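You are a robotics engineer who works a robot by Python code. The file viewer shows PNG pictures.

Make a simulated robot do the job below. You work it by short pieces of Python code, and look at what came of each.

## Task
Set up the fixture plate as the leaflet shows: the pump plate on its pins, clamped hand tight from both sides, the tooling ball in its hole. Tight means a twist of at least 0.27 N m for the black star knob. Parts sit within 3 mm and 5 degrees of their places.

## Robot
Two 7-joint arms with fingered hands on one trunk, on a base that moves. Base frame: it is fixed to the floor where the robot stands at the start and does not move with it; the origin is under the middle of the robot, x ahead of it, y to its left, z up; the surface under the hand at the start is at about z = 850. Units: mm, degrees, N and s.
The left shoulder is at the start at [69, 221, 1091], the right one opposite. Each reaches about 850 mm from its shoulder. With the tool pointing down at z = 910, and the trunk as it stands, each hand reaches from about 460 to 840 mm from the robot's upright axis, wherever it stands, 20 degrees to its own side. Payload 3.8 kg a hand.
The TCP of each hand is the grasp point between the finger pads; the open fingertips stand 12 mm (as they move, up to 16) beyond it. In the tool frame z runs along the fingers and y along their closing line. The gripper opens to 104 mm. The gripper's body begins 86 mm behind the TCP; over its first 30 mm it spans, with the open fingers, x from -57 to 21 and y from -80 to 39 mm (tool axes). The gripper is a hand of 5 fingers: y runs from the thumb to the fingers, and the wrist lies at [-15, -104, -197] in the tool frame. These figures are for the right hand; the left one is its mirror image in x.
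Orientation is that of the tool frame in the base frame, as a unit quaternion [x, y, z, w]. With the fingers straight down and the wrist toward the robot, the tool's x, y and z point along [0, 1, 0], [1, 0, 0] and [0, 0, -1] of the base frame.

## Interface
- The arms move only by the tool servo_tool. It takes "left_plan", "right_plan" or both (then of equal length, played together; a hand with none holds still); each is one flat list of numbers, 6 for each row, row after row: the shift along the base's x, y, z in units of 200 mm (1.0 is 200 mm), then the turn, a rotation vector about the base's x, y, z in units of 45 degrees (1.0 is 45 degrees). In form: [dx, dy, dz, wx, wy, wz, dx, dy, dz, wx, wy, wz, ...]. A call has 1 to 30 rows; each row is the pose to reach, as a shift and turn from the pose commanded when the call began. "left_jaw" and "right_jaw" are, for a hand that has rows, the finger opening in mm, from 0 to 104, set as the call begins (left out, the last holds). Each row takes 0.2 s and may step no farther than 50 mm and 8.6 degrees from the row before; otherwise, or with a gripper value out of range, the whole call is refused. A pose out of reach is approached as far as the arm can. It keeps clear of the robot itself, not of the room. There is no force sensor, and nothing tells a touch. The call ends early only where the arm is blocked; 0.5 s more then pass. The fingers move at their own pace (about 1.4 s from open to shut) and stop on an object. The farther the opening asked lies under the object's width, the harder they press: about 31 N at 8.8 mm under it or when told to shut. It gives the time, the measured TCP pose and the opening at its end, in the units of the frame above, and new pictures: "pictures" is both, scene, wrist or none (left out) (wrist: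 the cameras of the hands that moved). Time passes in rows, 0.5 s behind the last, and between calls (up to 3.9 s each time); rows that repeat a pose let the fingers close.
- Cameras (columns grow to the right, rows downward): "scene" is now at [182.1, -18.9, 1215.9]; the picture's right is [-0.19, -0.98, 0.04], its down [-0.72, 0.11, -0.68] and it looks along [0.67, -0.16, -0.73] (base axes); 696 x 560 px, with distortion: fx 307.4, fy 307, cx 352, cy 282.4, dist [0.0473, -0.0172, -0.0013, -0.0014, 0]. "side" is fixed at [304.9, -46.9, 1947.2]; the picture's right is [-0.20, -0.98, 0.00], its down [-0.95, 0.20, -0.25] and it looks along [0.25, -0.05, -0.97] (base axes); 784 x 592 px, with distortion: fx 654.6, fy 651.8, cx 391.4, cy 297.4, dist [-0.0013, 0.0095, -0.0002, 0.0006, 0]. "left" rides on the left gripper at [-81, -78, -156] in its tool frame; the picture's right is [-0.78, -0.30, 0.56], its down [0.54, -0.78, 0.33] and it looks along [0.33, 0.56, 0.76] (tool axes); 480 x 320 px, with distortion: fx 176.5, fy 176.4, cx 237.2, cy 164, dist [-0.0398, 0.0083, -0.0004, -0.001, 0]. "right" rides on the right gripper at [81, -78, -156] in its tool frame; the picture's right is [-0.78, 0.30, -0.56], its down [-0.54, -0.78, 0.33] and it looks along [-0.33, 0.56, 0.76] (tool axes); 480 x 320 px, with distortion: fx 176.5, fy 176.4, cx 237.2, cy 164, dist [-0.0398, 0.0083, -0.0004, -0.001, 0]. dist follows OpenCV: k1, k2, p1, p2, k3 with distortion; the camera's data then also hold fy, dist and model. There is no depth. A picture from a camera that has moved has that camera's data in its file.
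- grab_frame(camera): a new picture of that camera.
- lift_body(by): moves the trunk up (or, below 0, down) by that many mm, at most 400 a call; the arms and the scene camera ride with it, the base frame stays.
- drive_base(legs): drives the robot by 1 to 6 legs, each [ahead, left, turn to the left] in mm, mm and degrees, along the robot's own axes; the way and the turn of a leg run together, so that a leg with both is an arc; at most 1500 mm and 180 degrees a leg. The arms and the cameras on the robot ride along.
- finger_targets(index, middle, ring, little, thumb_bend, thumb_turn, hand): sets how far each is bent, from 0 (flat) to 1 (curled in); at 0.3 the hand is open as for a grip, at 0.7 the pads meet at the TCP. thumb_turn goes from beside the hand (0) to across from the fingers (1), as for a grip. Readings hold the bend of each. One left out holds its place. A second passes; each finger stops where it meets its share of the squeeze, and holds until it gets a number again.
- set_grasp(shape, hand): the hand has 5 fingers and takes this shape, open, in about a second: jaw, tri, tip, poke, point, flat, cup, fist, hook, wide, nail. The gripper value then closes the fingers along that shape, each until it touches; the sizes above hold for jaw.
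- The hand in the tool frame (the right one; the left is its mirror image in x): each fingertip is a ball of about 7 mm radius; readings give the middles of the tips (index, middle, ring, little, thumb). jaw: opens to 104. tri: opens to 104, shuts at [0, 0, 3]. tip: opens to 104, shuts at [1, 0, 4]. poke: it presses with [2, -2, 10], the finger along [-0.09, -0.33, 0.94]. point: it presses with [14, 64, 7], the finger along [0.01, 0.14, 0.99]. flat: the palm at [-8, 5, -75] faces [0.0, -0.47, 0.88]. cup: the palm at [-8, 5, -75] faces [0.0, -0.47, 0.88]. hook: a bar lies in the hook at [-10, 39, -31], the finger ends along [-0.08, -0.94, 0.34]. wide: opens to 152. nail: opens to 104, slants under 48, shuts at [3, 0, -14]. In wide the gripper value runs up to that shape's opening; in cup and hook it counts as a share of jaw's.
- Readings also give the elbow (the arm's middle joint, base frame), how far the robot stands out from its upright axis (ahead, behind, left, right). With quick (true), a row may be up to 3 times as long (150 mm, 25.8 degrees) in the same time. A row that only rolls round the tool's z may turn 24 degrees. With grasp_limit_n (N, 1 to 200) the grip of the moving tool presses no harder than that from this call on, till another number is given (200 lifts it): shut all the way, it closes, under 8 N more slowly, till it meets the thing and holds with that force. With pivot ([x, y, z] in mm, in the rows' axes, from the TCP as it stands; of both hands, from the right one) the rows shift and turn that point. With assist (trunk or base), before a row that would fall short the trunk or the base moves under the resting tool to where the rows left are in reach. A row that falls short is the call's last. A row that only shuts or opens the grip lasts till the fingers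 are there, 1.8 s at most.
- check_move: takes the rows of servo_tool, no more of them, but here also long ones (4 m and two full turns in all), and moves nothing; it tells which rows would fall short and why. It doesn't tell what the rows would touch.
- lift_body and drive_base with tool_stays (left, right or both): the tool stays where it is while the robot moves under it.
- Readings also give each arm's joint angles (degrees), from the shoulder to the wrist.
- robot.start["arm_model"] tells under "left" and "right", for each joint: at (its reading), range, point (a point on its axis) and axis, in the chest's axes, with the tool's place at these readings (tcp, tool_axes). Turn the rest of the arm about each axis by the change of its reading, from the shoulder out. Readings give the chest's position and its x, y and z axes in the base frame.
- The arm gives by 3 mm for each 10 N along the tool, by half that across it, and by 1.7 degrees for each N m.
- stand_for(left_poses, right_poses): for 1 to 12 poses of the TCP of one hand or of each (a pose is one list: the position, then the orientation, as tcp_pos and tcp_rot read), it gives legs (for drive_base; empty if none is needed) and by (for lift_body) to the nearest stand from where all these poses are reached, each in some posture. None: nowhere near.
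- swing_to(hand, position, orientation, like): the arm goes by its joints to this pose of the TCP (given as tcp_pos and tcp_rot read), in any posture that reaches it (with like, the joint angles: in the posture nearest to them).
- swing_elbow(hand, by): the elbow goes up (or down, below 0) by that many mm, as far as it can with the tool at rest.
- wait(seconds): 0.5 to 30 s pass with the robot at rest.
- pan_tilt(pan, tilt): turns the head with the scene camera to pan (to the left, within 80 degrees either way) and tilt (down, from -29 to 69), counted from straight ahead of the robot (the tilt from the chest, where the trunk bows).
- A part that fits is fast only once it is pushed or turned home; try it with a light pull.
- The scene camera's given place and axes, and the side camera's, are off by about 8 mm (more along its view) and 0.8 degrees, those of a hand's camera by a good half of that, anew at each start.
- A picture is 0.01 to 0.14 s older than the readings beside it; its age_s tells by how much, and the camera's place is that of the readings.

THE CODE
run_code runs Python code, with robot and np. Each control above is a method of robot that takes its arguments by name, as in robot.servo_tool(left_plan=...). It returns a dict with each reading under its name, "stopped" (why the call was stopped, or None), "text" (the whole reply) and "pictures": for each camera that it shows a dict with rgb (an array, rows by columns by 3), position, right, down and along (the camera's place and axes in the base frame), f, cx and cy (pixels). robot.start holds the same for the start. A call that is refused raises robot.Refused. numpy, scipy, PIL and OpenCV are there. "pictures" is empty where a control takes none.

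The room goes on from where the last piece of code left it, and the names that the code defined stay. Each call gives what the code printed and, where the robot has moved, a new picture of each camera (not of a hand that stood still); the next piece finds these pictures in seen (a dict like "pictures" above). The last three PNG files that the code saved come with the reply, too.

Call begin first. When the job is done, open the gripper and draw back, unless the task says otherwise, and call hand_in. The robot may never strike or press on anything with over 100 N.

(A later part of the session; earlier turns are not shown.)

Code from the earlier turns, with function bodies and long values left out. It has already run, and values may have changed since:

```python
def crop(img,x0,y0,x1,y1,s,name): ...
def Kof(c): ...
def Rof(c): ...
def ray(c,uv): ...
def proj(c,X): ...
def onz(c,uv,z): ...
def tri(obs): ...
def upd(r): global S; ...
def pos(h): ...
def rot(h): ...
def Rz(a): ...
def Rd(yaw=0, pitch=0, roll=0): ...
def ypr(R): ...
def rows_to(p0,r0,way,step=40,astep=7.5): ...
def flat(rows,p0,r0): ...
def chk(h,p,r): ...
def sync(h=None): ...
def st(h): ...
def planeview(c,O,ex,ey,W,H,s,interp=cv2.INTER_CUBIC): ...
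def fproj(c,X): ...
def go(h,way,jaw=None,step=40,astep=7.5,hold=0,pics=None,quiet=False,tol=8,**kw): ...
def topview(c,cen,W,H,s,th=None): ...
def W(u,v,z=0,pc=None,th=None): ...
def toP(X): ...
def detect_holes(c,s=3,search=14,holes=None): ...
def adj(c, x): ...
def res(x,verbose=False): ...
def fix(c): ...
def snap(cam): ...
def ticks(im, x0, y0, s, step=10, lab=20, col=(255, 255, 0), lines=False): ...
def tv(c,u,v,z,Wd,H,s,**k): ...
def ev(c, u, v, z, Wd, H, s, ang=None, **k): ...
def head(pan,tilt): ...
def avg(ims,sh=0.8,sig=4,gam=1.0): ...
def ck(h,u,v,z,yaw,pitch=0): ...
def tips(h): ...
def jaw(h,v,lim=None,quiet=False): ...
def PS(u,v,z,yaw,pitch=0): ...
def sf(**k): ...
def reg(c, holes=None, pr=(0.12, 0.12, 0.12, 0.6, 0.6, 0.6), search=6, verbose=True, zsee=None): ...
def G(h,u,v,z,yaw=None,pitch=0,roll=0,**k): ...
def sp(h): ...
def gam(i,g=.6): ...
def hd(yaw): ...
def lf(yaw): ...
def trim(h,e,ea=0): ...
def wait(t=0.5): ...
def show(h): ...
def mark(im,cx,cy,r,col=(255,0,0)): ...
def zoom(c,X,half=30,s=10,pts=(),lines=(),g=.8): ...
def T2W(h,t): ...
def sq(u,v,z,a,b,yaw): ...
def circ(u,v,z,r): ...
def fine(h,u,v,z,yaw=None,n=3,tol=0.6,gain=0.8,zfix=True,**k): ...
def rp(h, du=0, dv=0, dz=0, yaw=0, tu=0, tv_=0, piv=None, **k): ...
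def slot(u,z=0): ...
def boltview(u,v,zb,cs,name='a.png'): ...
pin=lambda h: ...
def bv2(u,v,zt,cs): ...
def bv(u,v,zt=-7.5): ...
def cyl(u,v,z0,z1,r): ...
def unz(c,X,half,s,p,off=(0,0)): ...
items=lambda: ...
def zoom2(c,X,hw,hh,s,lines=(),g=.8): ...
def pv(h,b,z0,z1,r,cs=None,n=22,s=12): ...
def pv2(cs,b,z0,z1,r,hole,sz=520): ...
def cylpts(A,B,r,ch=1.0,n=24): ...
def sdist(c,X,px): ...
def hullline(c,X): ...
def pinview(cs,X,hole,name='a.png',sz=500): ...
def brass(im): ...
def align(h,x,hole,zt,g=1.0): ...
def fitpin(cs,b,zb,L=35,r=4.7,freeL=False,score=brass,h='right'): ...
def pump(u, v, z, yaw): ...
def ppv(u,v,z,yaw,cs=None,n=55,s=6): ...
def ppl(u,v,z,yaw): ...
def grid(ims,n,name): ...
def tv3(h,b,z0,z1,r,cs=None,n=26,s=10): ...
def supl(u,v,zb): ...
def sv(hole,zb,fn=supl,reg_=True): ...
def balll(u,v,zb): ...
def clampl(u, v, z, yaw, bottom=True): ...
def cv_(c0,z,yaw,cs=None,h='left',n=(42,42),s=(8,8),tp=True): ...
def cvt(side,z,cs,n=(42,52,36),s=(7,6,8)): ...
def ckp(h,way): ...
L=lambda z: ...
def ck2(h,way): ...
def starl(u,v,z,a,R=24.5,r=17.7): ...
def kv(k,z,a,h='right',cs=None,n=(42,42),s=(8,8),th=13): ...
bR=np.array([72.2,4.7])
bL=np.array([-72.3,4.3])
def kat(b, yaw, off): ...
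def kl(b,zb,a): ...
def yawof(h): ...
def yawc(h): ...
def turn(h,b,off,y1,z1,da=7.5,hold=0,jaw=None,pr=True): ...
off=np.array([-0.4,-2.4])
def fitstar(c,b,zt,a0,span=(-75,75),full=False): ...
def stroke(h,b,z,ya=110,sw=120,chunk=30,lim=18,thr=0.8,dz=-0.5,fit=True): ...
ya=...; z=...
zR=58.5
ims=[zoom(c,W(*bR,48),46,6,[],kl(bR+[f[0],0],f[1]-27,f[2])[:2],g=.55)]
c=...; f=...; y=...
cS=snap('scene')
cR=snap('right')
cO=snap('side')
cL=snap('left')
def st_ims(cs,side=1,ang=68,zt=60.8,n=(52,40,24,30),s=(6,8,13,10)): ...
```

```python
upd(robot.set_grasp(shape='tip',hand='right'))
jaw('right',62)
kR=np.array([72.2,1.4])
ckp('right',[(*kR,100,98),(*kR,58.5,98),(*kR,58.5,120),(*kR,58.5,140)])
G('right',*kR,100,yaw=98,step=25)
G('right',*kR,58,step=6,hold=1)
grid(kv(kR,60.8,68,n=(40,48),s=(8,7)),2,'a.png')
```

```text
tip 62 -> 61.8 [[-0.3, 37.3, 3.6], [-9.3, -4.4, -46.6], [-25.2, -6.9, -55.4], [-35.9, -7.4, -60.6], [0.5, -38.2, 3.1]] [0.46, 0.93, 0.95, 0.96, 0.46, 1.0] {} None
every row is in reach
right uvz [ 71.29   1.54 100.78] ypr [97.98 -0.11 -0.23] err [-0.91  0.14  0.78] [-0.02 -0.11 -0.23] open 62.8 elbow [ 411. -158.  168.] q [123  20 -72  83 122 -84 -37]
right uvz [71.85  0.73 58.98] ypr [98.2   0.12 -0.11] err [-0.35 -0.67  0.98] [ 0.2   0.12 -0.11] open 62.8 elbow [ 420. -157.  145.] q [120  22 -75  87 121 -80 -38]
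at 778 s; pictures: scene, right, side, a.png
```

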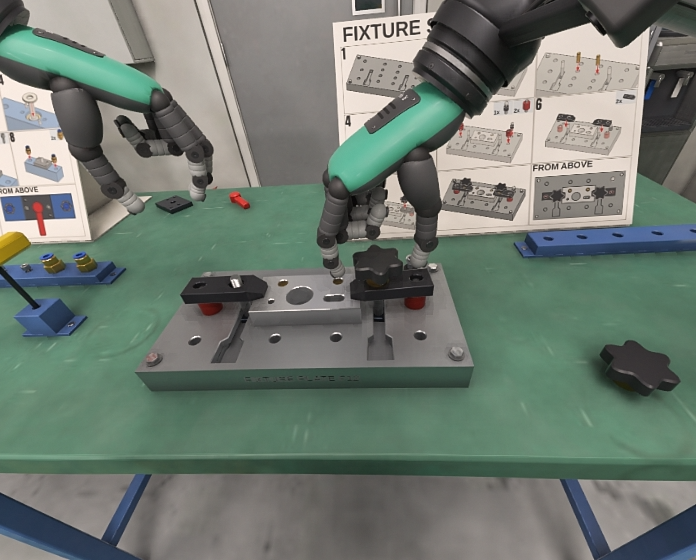

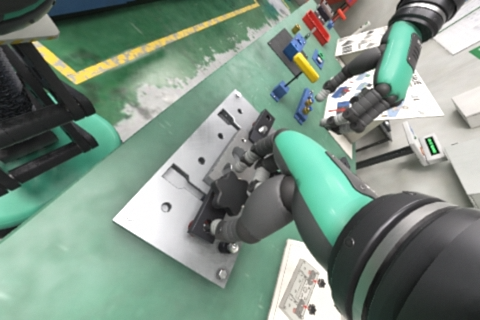

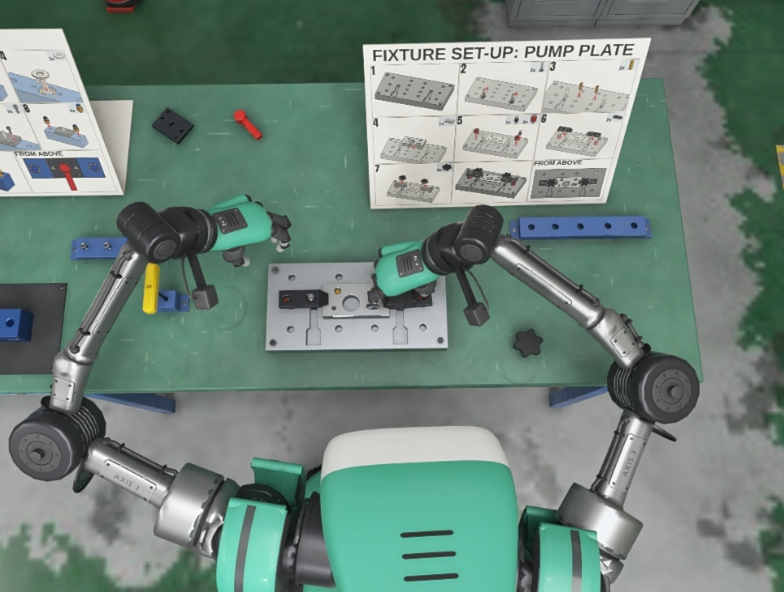

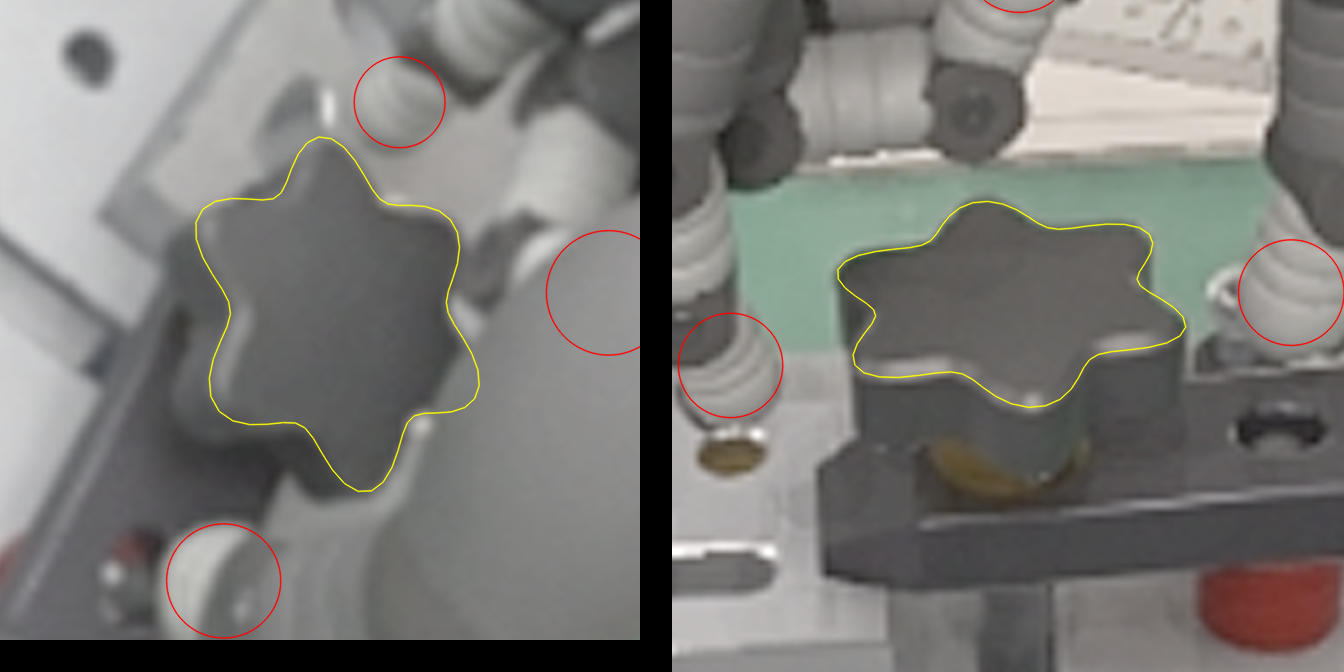

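```python
jaw('right',0,lim=8);jaw('right',0,lim=20)
o0=np.zeros(2);ims=[]
def look(b,a,zt=60.8):
    c=snap('scene');f=fitstar(c,b,zt,a,span=(-50,50));print('    knob du %.2f dv %.2f ang %.1f sc %.0f'%(f[0],(f[1]-zt)*1.42,f[2],f[3]))
    ims.append(zoom(c,W(b[0]+8*np.sign(b[0]),5,42),50,6,[],[starl(b[0],4.7,zt,f[2])]+clampl(np.sign(b[0])*72,5,34,np.sign(b[0])*90)[:1],g=.55));return f
f=look(bR,68)
for y in (106,114,122,138):
    turn('right',kR,o0,y,58.2,hold=1); f=look(bR,y-30)
for v in (3.5,5.8):
    turn('right',np.array([72.2,v]),o0,138,58.2,hold=1); f=look(bR,f[2])
grid([ims[i] for i in (0,1,3,4,5,6)],3,'a.png')
```

```text
tip 0 -> 32.4 [[-0.1, 20.8, 4.3], [-9.4, -4.2, -48.9], [-24.7, -6.8, -57.5], [-36.0, -8.0, -64.0], [0.0, -27.6, 2.6]] [0.58, 0.94, 0.97, 0.98, 0.56, 1.0] {} None
tip 0 -> 29.3 [[-1.0, 21.6, 3.6], [-8.3, -3.7, -56.9], [-24.4, -5.7, -63.8], [-36.3, -6.2, -69.2], [-0.1, -24.7, 3.0]] [0.59, 0.99, 1.0, 1.0, 0.56, 1.0] {} None
    knob du 1.73 dv -1.82 ang 65.9 sc 38
yaw cmd 106.0 lag -0.00  z 59.0 err [-0.4 -1.   0.8] open 29.0 [[0.3, 21.0, 4.2], [-8.4, -2.0, -58.8], [-0.1, -24.7, 3.0]]
    knob du 1.49 dv -2.02 ang 74.0 sc 40
yaw cmd 114.0 lag -0.18  z 59.3 err [-0.6 -0.8  1.1] open 29.0 [[0.3, 21.0, 4.2], [-8.4, -2.0, -58.8], [2.3, -25.3, 3.1]]
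    knob du 0.97 dv -2.06 ang 76.2 sc 42
yaw cmd 122.0 lag -0.30  z 59.1 err [-1.6  0.4  0.9] open 29.6 [[0.3, 21.0, 4.2], [-8.4, -2.0, -58.8], [4.9, -24.0, 2.3]]
    knob du 1.52 dv -2.87 ang 78.5 sc 39
yaw cmd 138.0 lag 0.17  z 59.0 err [-0.  -1.2  0.8] open 30.1 [[-0.4, 20.1, 3.9], [-8.4, -2.0, -58.8], [-3.6, -24.8, 3.1]]
    knob du 1.06 dv -0.45 ang 117.1 sc 28
yaw cmd 138.0 lag 0.17  z 58.6 err [-0.2 -0.1  0.4] open 30.6 [[-0.3, 21.7, 4.5], [-8.4, -2.0, -58.8], [-2.3, -26.4, 2.0]]
    knob du 1.74 dv 0.71 ang 114.2 sc 26
yaw cmd 138.0 lag 0.17  z 58.7 err [-1.1 -0.8  0.5] open 30.4 [[-0.3, 21.7, 4.5], [-8.4, -2.0, -58.8], [-0.7, -25.8, 3.2]]
    knob du 0.54 dv 2.40 ang 108.2 sc 25
at 786 s; pictures: scene, right, side, a.png
```

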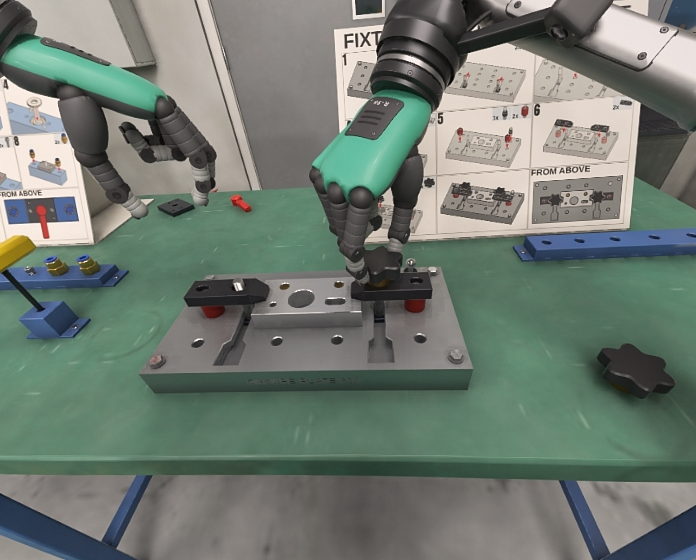

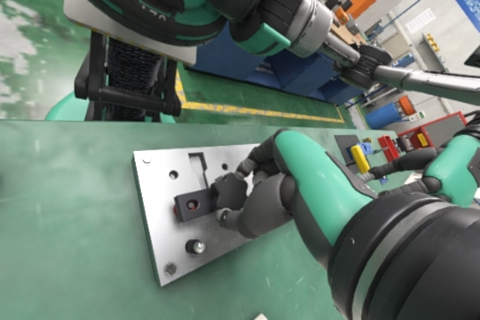

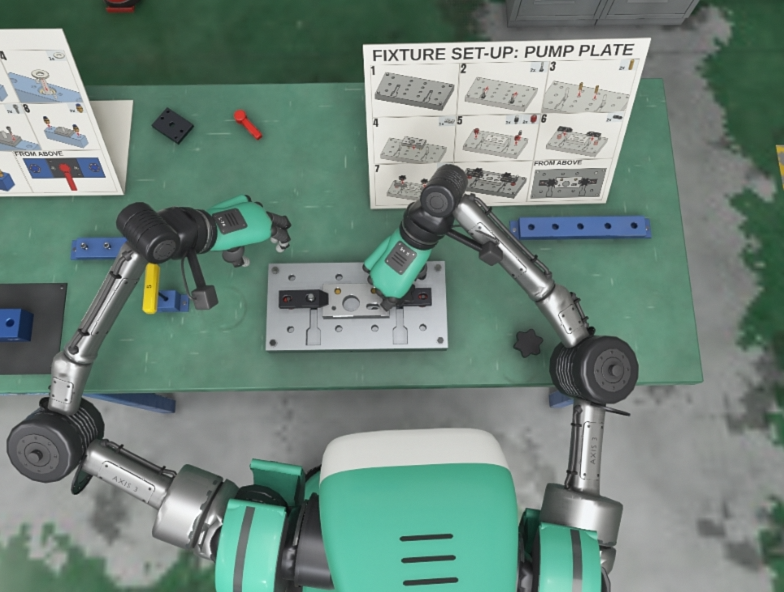

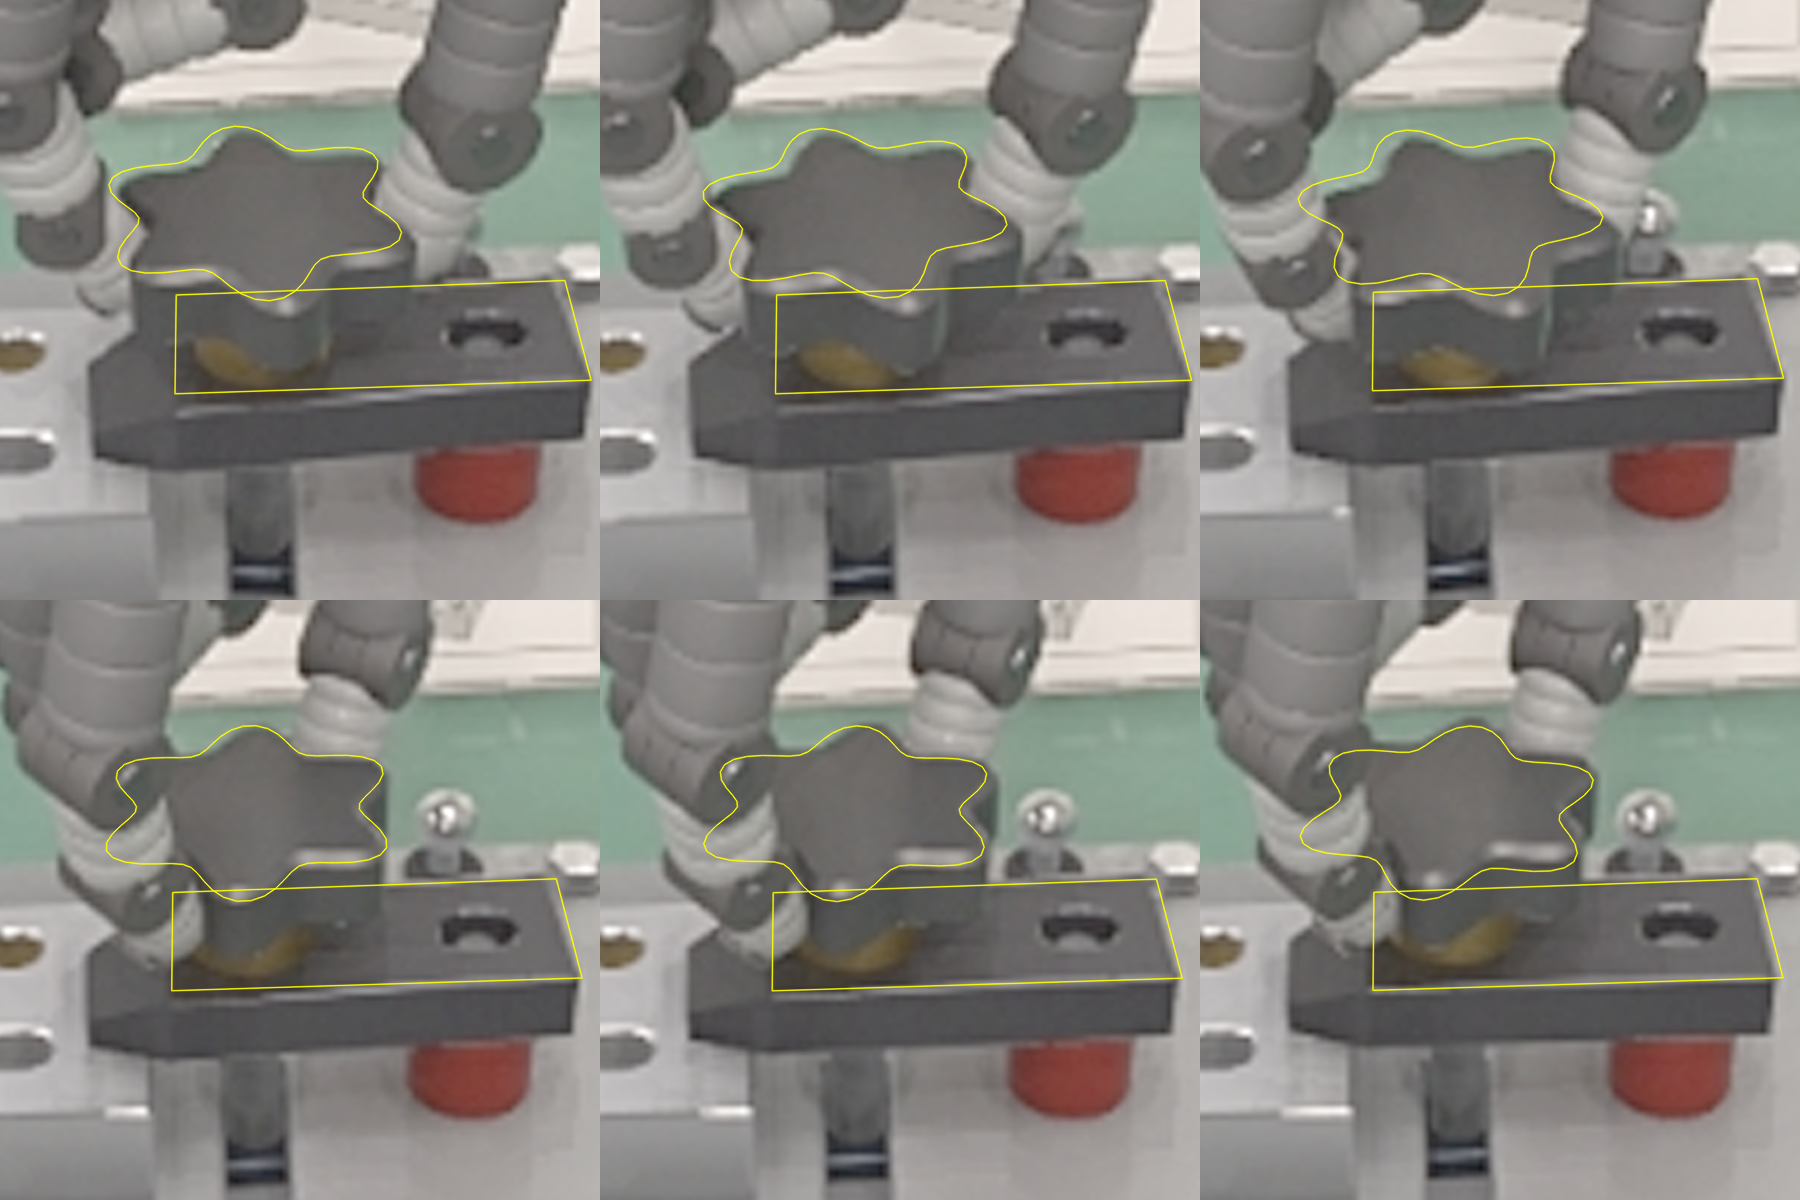

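```python
off=np.array([-0.3,-2.0]);bT=np.array([72.2,5.2])
turn('right',bT,off,138,58.3,hold=1)
jaw('right',0,lim=28)
ims=[];f=look(bR,108)
for y in (124,114,108,103,98,93,88):
    lag=turn('right',bT,off,y,58.3,hold=1); f=look(bR,max(y-30,f[2]-12))
    if lag>1.1: break
grid(ims[-6:],3,'a.png')
```

```text
yaw cmd 138.0 lag 0.17  z 57.9 err [ 1.1  0.3 -0.4] open 29.8 [[0.8, 21.5, 3.6], [-8.4, -2.0, -58.8], [1.1, -24.9, 2.2]]
tip 0 -> 29.4 [[5.0, 20.4, 4.9], [-8.4, -2.0, -58.8], [-25.1, -3.8, -66.0], [-37.1, -5.6, -69.8], [0.1, -25.1, 3.1]] [0.6, 1.0, 1.0, 1.0, 0.57, 1.0] {} None
    knob du 2.83 dv -0.44 ang 121.9 sc 29
yaw cmd 124.0 lag 0.26  z 58.6 err [-0.9 -1.5  0.3] open 26.4 [[0.2, 20.4, 4.2], [-8.4, -2.0, -58.8], [0.7, -25.3, 3.7]]
    knob du -0.19 dv 0.41 ang 94.6 sc 36
yaw cmd 114.0 lag 0.62  z 58.4 err [-0.6 -1.5  0.1] open 25.3 [[0.2, 20.4, 4.2], [-8.4, -2.0, -58.8], [-2.2, -25.0, 2.6]]
    knob du -0.65 dv 0.95 ang 87.9 sc 32
yaw cmd 108.0 lag 0.52  z 58.5 err [-0.8 -1.4  0.2] open 24.4 [[0.2, 20.4, 4.2], [-8.4, -2.0, -58.8], [-3.6, -24.5, 3.1]]
    knob du -0.28 dv 1.14 ang 86.5 sc 33
yaw cmd 103.0 lag 0.82  z 58.4 err [-0.8 -1.3  0.1] open 24.4 [[0.2, 20.4, 4.2], [-8.4, -2.0, -58.8], [-3.6, -24.5, 3.1]]
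    knob du 0.16 dv 1.21 ang 83.5 sc 31
yaw cmd 98.0 lag 0.89  z 60.3 err [-0.  -0.8  2. ] open 24.3 [[0.4, 19.6, 4.0], [-8.4, -2.0, -58.8], [-3.1, -23.4, 2.1]]
    knob du -0.20 dv 1.28 ang 78.2 sc 31
yaw cmd 93.0 lag 0.96  z 60.2 err [ 0.2 -1.1  1.9] open 24.7 [[2.1, 20.1, 4.1], [-8.4, -2.0, -58.8], [-3.1, -23.4, 2.1]]
    knob du 0.40 dv 0.82 ang 75.2 sc 35
yaw cmd 88.0 lag 1.13  z 60.2 err [ 0.  -0.9  1.9] open 25.0 [[2.1, 20.1, 4.1], [-8.4, -2.0, -58.8], [-1.8, -24.0, 3.1]]
    knob du 0.50 dv 0.57 ang 70.0 sc 37
at 793 s; pictures: scene, right, side, a.png
```

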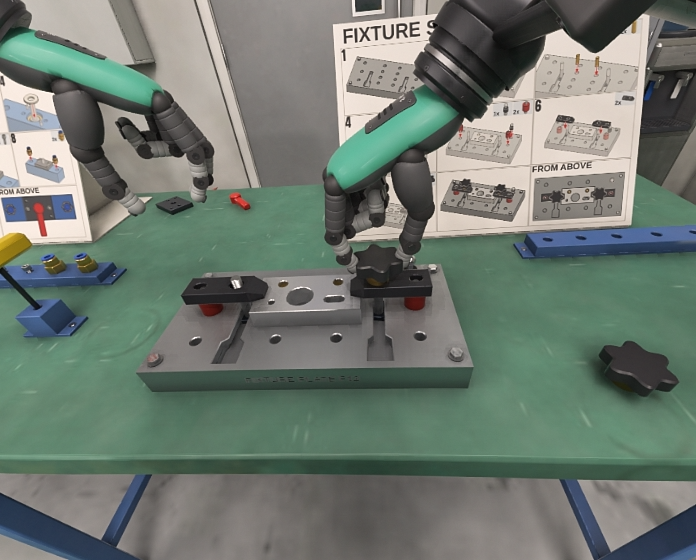

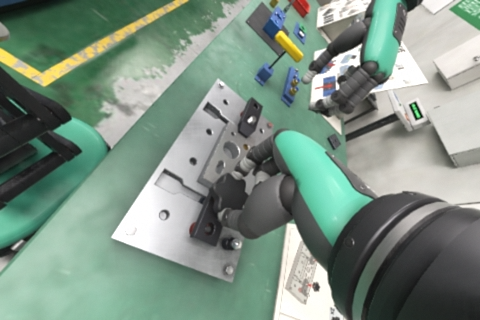

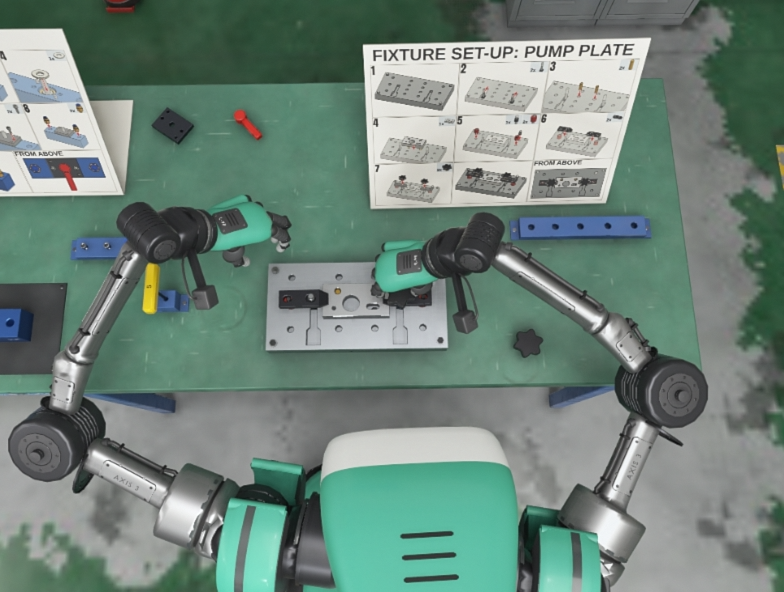

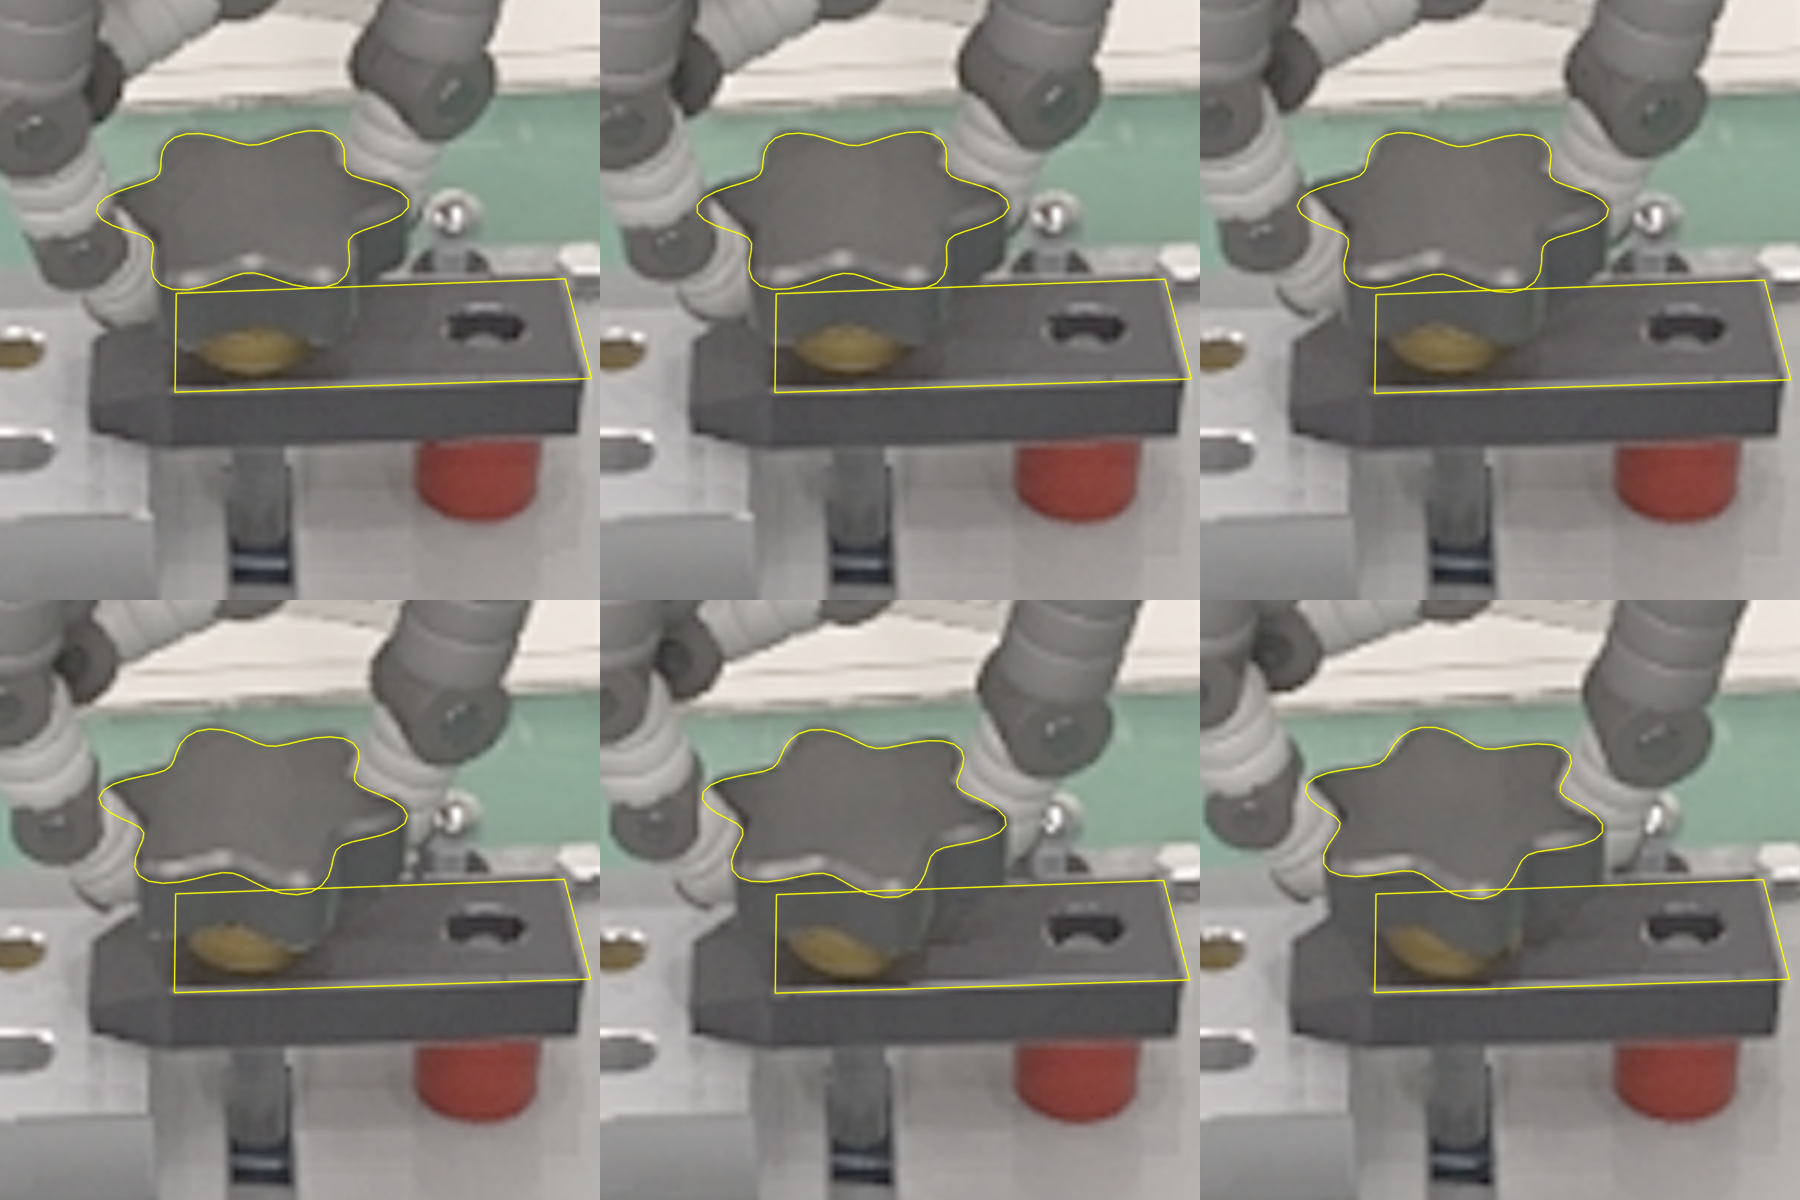

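```python
turn('right',bT,off,94,58.6,hold=1)
jaw('right',62)
ims=[];f=look(bR,72)
cs=[snap('scene'),snap('right')]
ims+=[zoom(cs[1],W(84,5,45),40,8,[],[starl(*bR,60.8,f[2])]+clampl(72,5,34,90),g=.55)]
grid(ims,2,'a.png');show('right');sp('right')
```

```text
yaw cmd 94.0 lag 0.99  z 60.0 err [ 0.  -0.5  1.4] open 24.5 [[1.0, 19.7, 3.9], [-8.4, -2.0, -58.8], [0.8, -23.8, 3.4]]
tip 62 -> 65.0 [[0.0, 37.7, 4.3], [-7.5, -1.8, -47.3], [-25.7, -6.7, -56.2], [-35.9, -9.3, -63.7], [0.0, -40.5, 3.0]] [0.46, 0.93, 0.95, 0.97, 0.44, 1.0] {} None
    knob du 0.53 dv -0.44 ang 75.1 sc 40
    tip open 65.0 I [ 0.  37.7  4.3] M [ -7.5  -1.8 -47.3] T [  0.  -40.5   3. ] [0.46, 0.93, 0.95, 0.97, 0.44, 1.0]
right uvz [70.2   4.08 60.68] ypr [94.07 -0.    0.  ] err [-0.02 -0.68  2.08] [0.07 0.   0.  ] open 65.0 elbow [ 423. -159.  147.] q [120  23 -76  88 120 -78 -34]
at 796 s; pictures: scene, right, side, a.png
```

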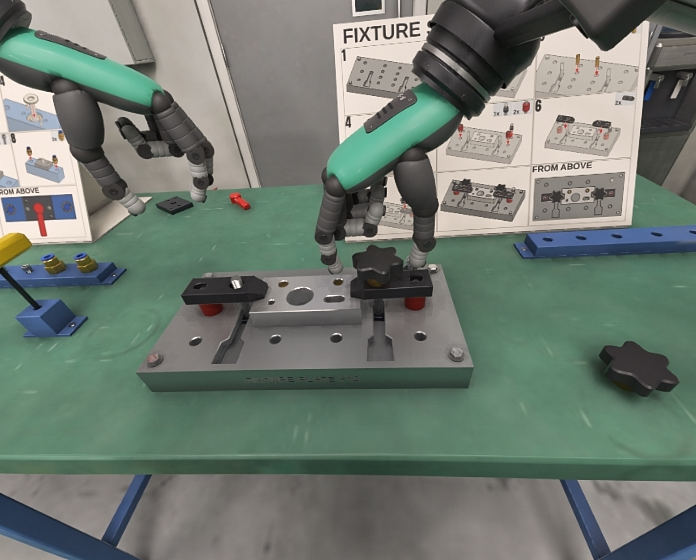

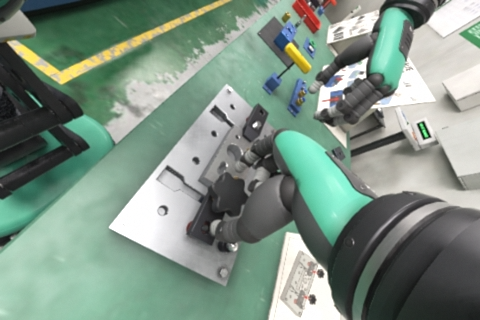

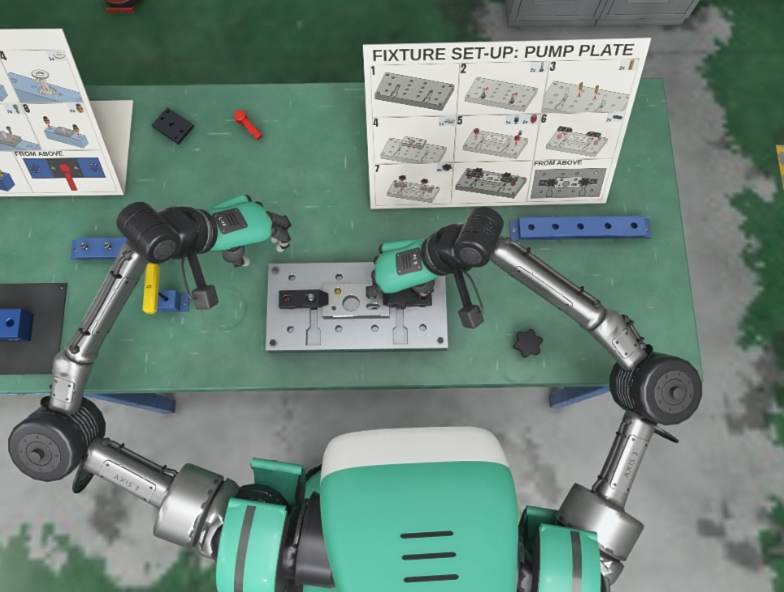

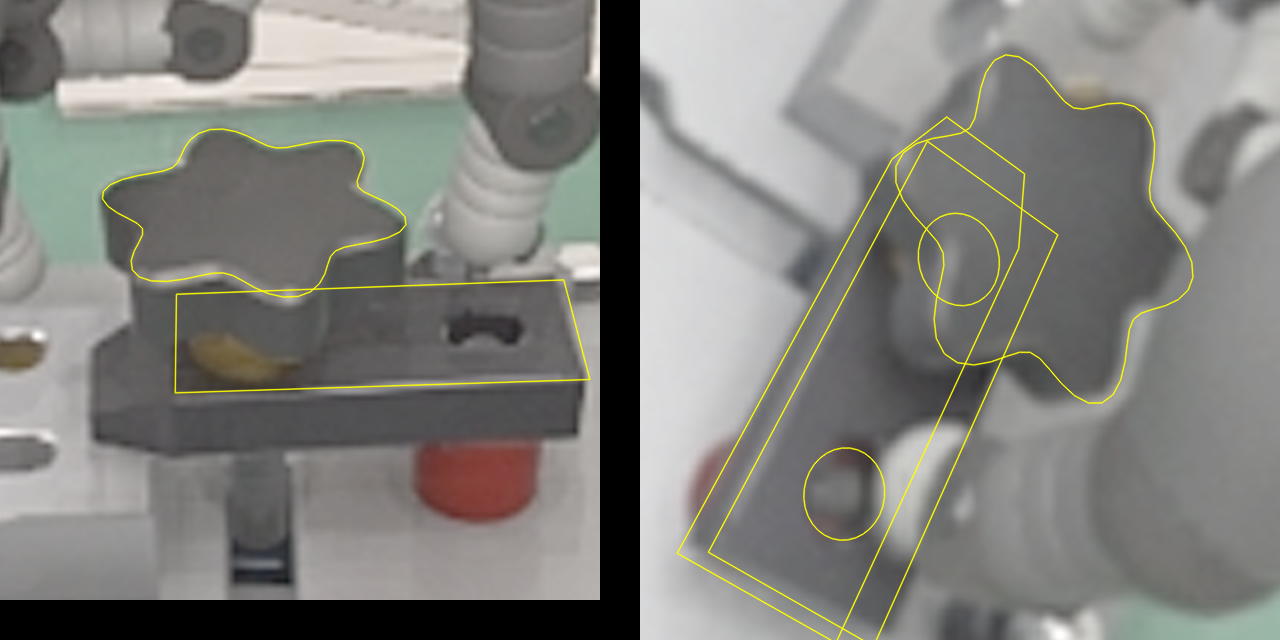

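```python
turn('right',bT,off,105,57,hold=1)
jaw('right',0,lim=8,quiet=True);jaw('right',0,lim=28)
ims=[];f=look(bR,75)
for y in (100,95,90,86,82,78):
    lag=turn('right',bT,off,y,57,hold=1); f=look(bR,f[2]-3)
    if lag>1.2: break
jaw('right',62)
turn('right',bT,off,y+2,57,hold=1); f=look(bR,f[2]+3)
grid(ims[-6:],3,'a.png')
```

```text
yaw cmd 105.0 lag -0.03  z 57.7 err [-0.8 -1.5  0.7] open 63.8 [[0.0, 37.7, 4.3], [-7.5, -1.8, -47.3], [0.0, -39.3, 3.0]]
tip 0 -> 28.2 [[-0.4, 20.5, 3.6], [-7.4, -2.4, -58.0], [-24.8, -5.7, -63.9], [-37.0, -6.4, -69.9], [-0.5, -25.9, 2.9]] [0.59, 1.0, 1.0, 1.0, 0.57, 1.0] {} None
    knob du 0.45 dv 0.78 ang 73.7 sc 35
yaw cmd 100.0 lag 0.38  z 58.1 err [-1.1 -0.2  1.1] open 30.8 [[8.3, 20.3, 5.5], [-8.1, -2.2, -59.1], [-1.6, -25.1, 2.6]]
    knob du 0.28 dv -0.31 ang 81.3 sc 40
yaw cmd 95.0 lag 0.45  z 58.2 err [-0.7 -0.3  1.2] open 27.5 [[1.6, 20.0, 3.8], [-7.4, -2.0, -60.2], [-1.6, -25.1, 2.6]]
    knob du 0.34 dv 1.01 ang 71.3 sc 36
yaw cmd 90.0 lag 0.63  z 57.1 err [-0.7 -0.   0.1] open 24.4 [[1.3, 19.0, 3.5], [-8.5, -1.9, -58.7], [-3.8, -24.8, 2.4]]
    knob du 0.14 dv 1.49 ang 70.4 sc 35
yaw cmd 86.0 lag 1.06  z 57.2 err [-0.8  0.1  0.2] open 24.5 [[2.1, 19.2, 4.0], [-8.5, -1.9, -58.7], [-5.1, -24.6, 2.2]]
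    knob du 0.21 dv 1.69 ang 69.9 sc 35
yaw cmd 82.0 lag 1.01  z 57.5 err [-0.3 -1.3  0.5] open 24.0 [[2.1, 19.2, 4.0], [-8.5, -1.9, -58.7], [-3.6, -24.9, 1.1]]
    knob du 0.13 dv 1.62 ang 64.3 sc 30
yaw cmd 78.0 lag 1.52  z 57.5 err [-0.6 -1.8  0.5] open 23.5 [[2.1, 19.2, 4.0], [-8.5, -1.9, -58.7], [-6.3, -24.3, 2.7]]
    knob du -0.07 dv 1.69 ang 63.6 sc 31
tip 62 -> 65.0 [[0.5, 37.7, 3.9], [-8.5, -4.5, -46.5], [-24.6, -6.1, -55.9], [-35.6, -7.8, -61.5], [0.1, -38.3, 2.9]] [0.46, 0.93, 0.95, 0.97, 0.43, 1.0] {} None
yaw cmd 80.0 lag 0.22  z 57.1 err [ 1.8 -0.4  0.1] open 64.8 [[0.5, 37.7, 3.9], [-8.5, -4.5, -46.5], [0.1, -38.3, 2.9]]
    knob du 0.29 dv -0.13 ang 70.9 sc 39
at 807 s; pictures: scene, right, side, a.png
```

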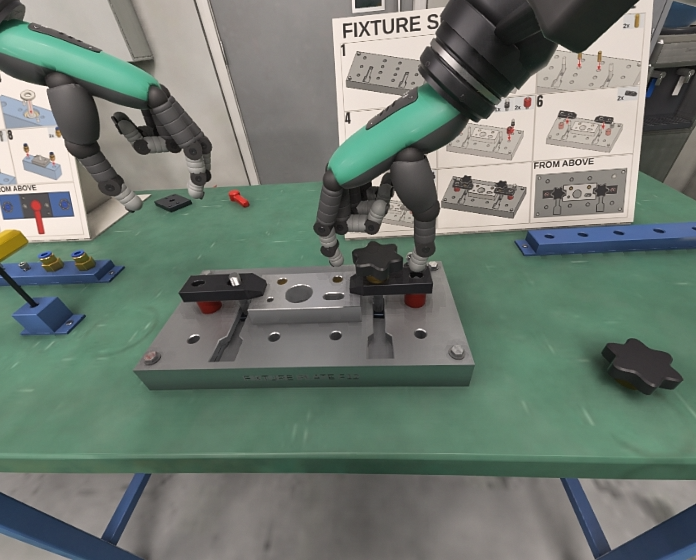

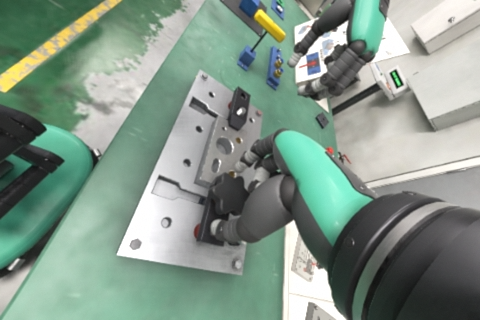

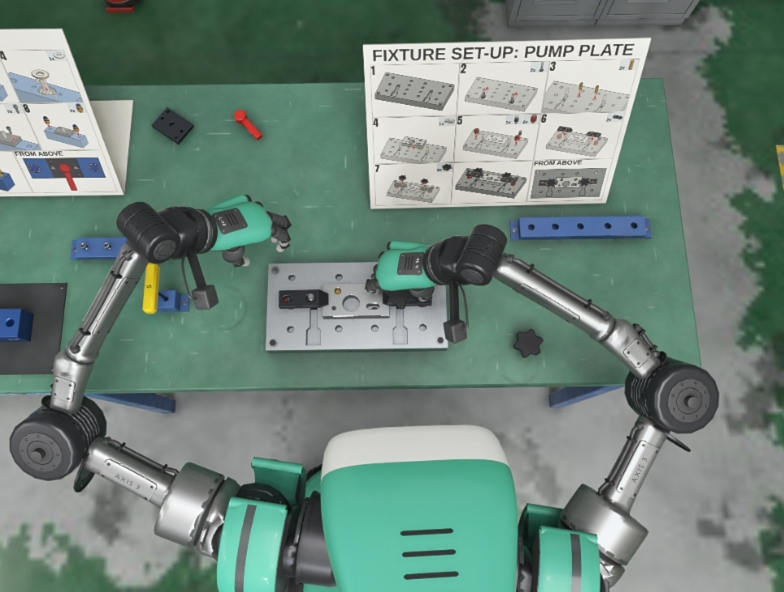

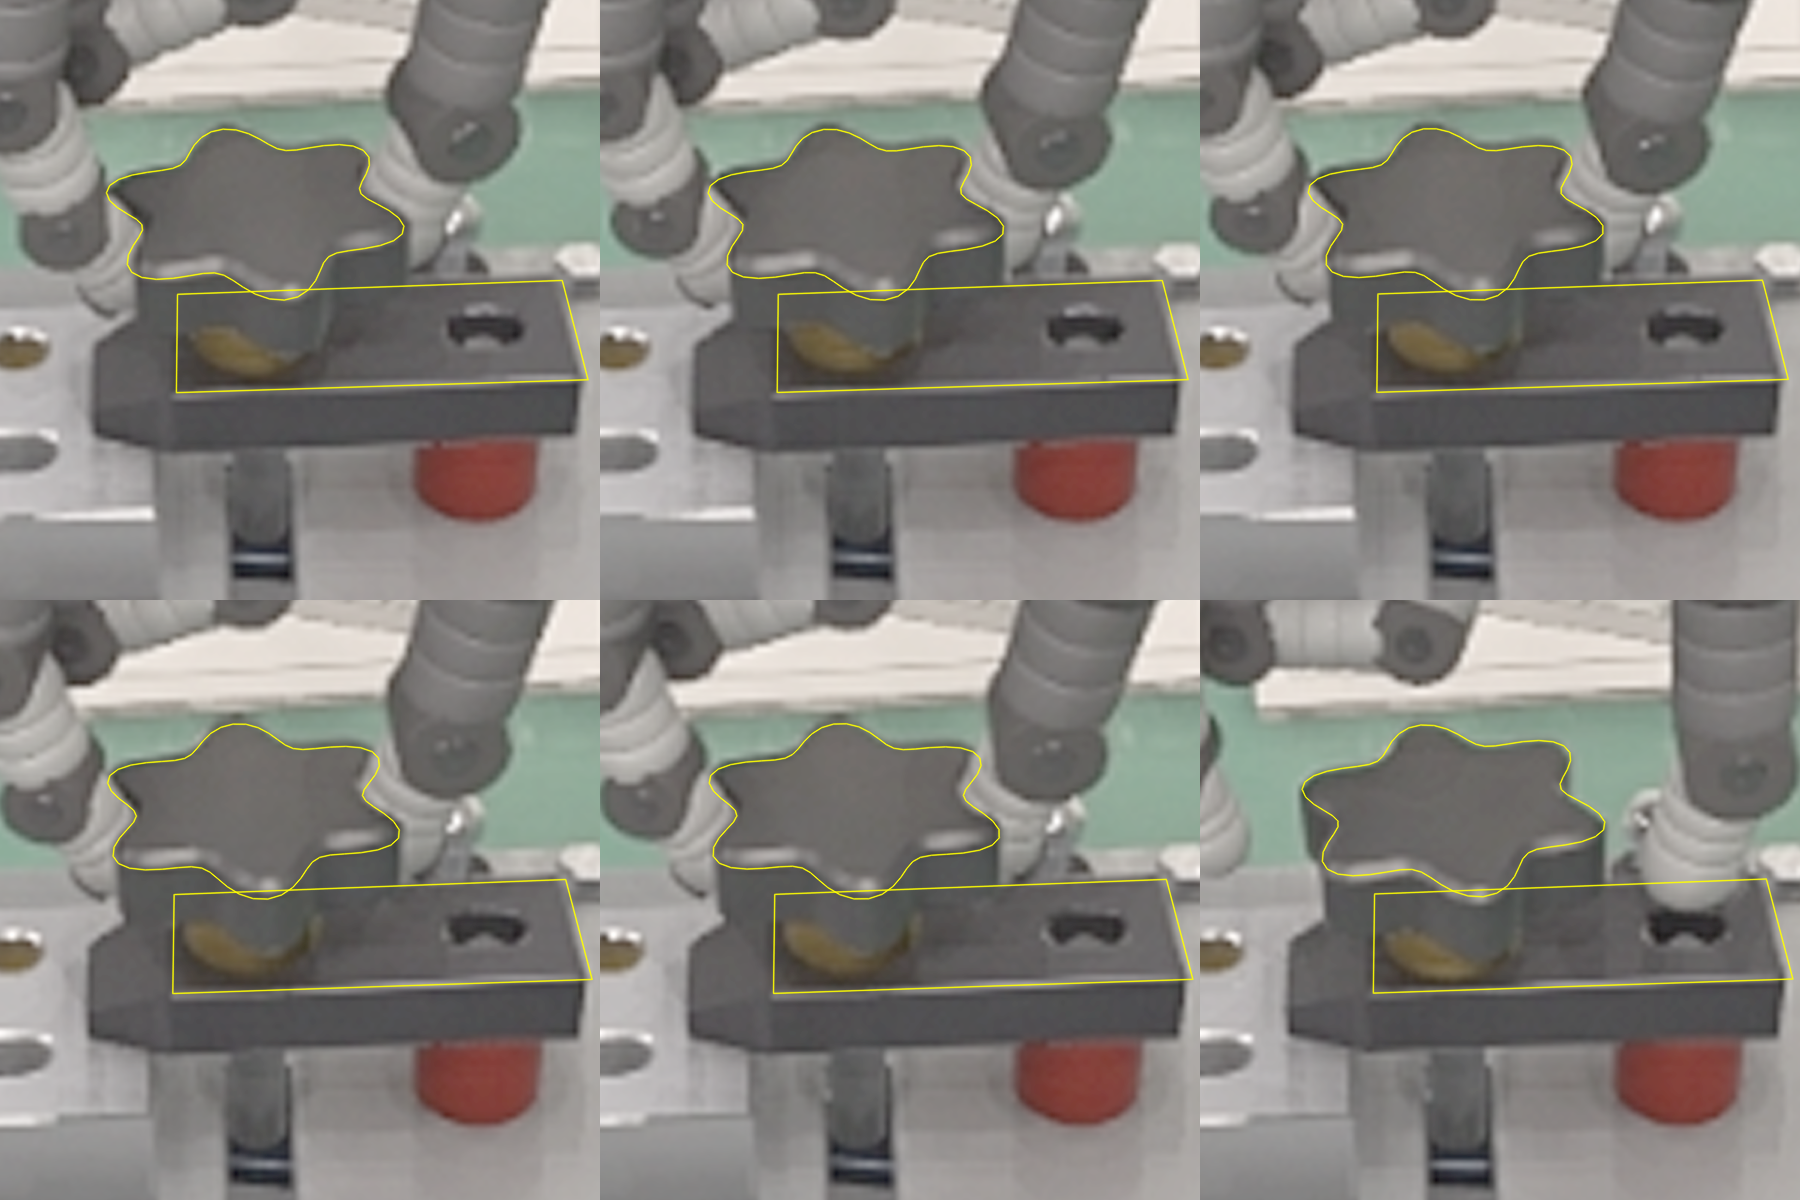

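```python
G('right',*bR,105,step=10)
k2=np.array([284.3,-68.]);a2=-17.5
G('right',190,-20,105,yaw=45,step=25)
upd(robot.set_grasp(shape='tri',hand='right'));jaw('right',64)
off=np.array([-0.4,-2.2])
if ckp('right',[(*k2,100,12.5),(*k2,20,12.5),(*k2,-8,12.5)]):
    G('right',*kat(k2,12.5,off),90,yaw=12.5,step=25)
    G('right',*kat(k2,12.5,off),18,step=12,hold=1)
    head(-12,22)
    grid(kv(k2,-5,a2,n=(42,48),s=(8,7)),2,'a.png')
```

```text
right uvz [ 72.66   4.54 104.98] ypr [80.22  0.09  0.13] err [ 0.46 -0.16 -0.02] [0.22 0.09 0.13] open 64.7 elbow [ 431. -172.  184.] q [128  25 -76  90 118 -75 -19]
right uvz [190.   -20.07 105.88] ypr [44.82  0.21 -0.15] err [-0.   -0.07  0.88] [-0.18  0.21 -0.15] open 64.7 elbow [ 523. -262.  182.] q [133  50 -78 113 106 -74  15]
tri 64 -> 63.1 [[8.5, 38.1, 3.5], [-9.4, 39.6, 3.4], [-24.5, -6.9, -55.2], [-36.0, -8.3, -62.7], [-0.2, -39.4, 3.1]] [0.46, 0.45, 0.95, 0.96, 0.47, 0.99] {} None
every row is in reach
right uvz [283.72 -66.31  90.38] ypr [12.56  0.33  0.16] err [ 0.28 -0.37  0.38] [0.06 0.33 0.16] open 63.6 elbow [ 567. -348.  169.] q [141  68 -83 130  97 -82  43]
right uvz [282.95 -66.04  18.68] ypr [12.72  0.16 -0.17] err [-0.48 -0.1   0.68] [ 0.22  0.16 -0.17] open 63.6 elbow [ 577. -361.  141.] q [133  73 -87 138  86 -75  46]
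at 817 s; pictures: scene, right, side, a.png
```

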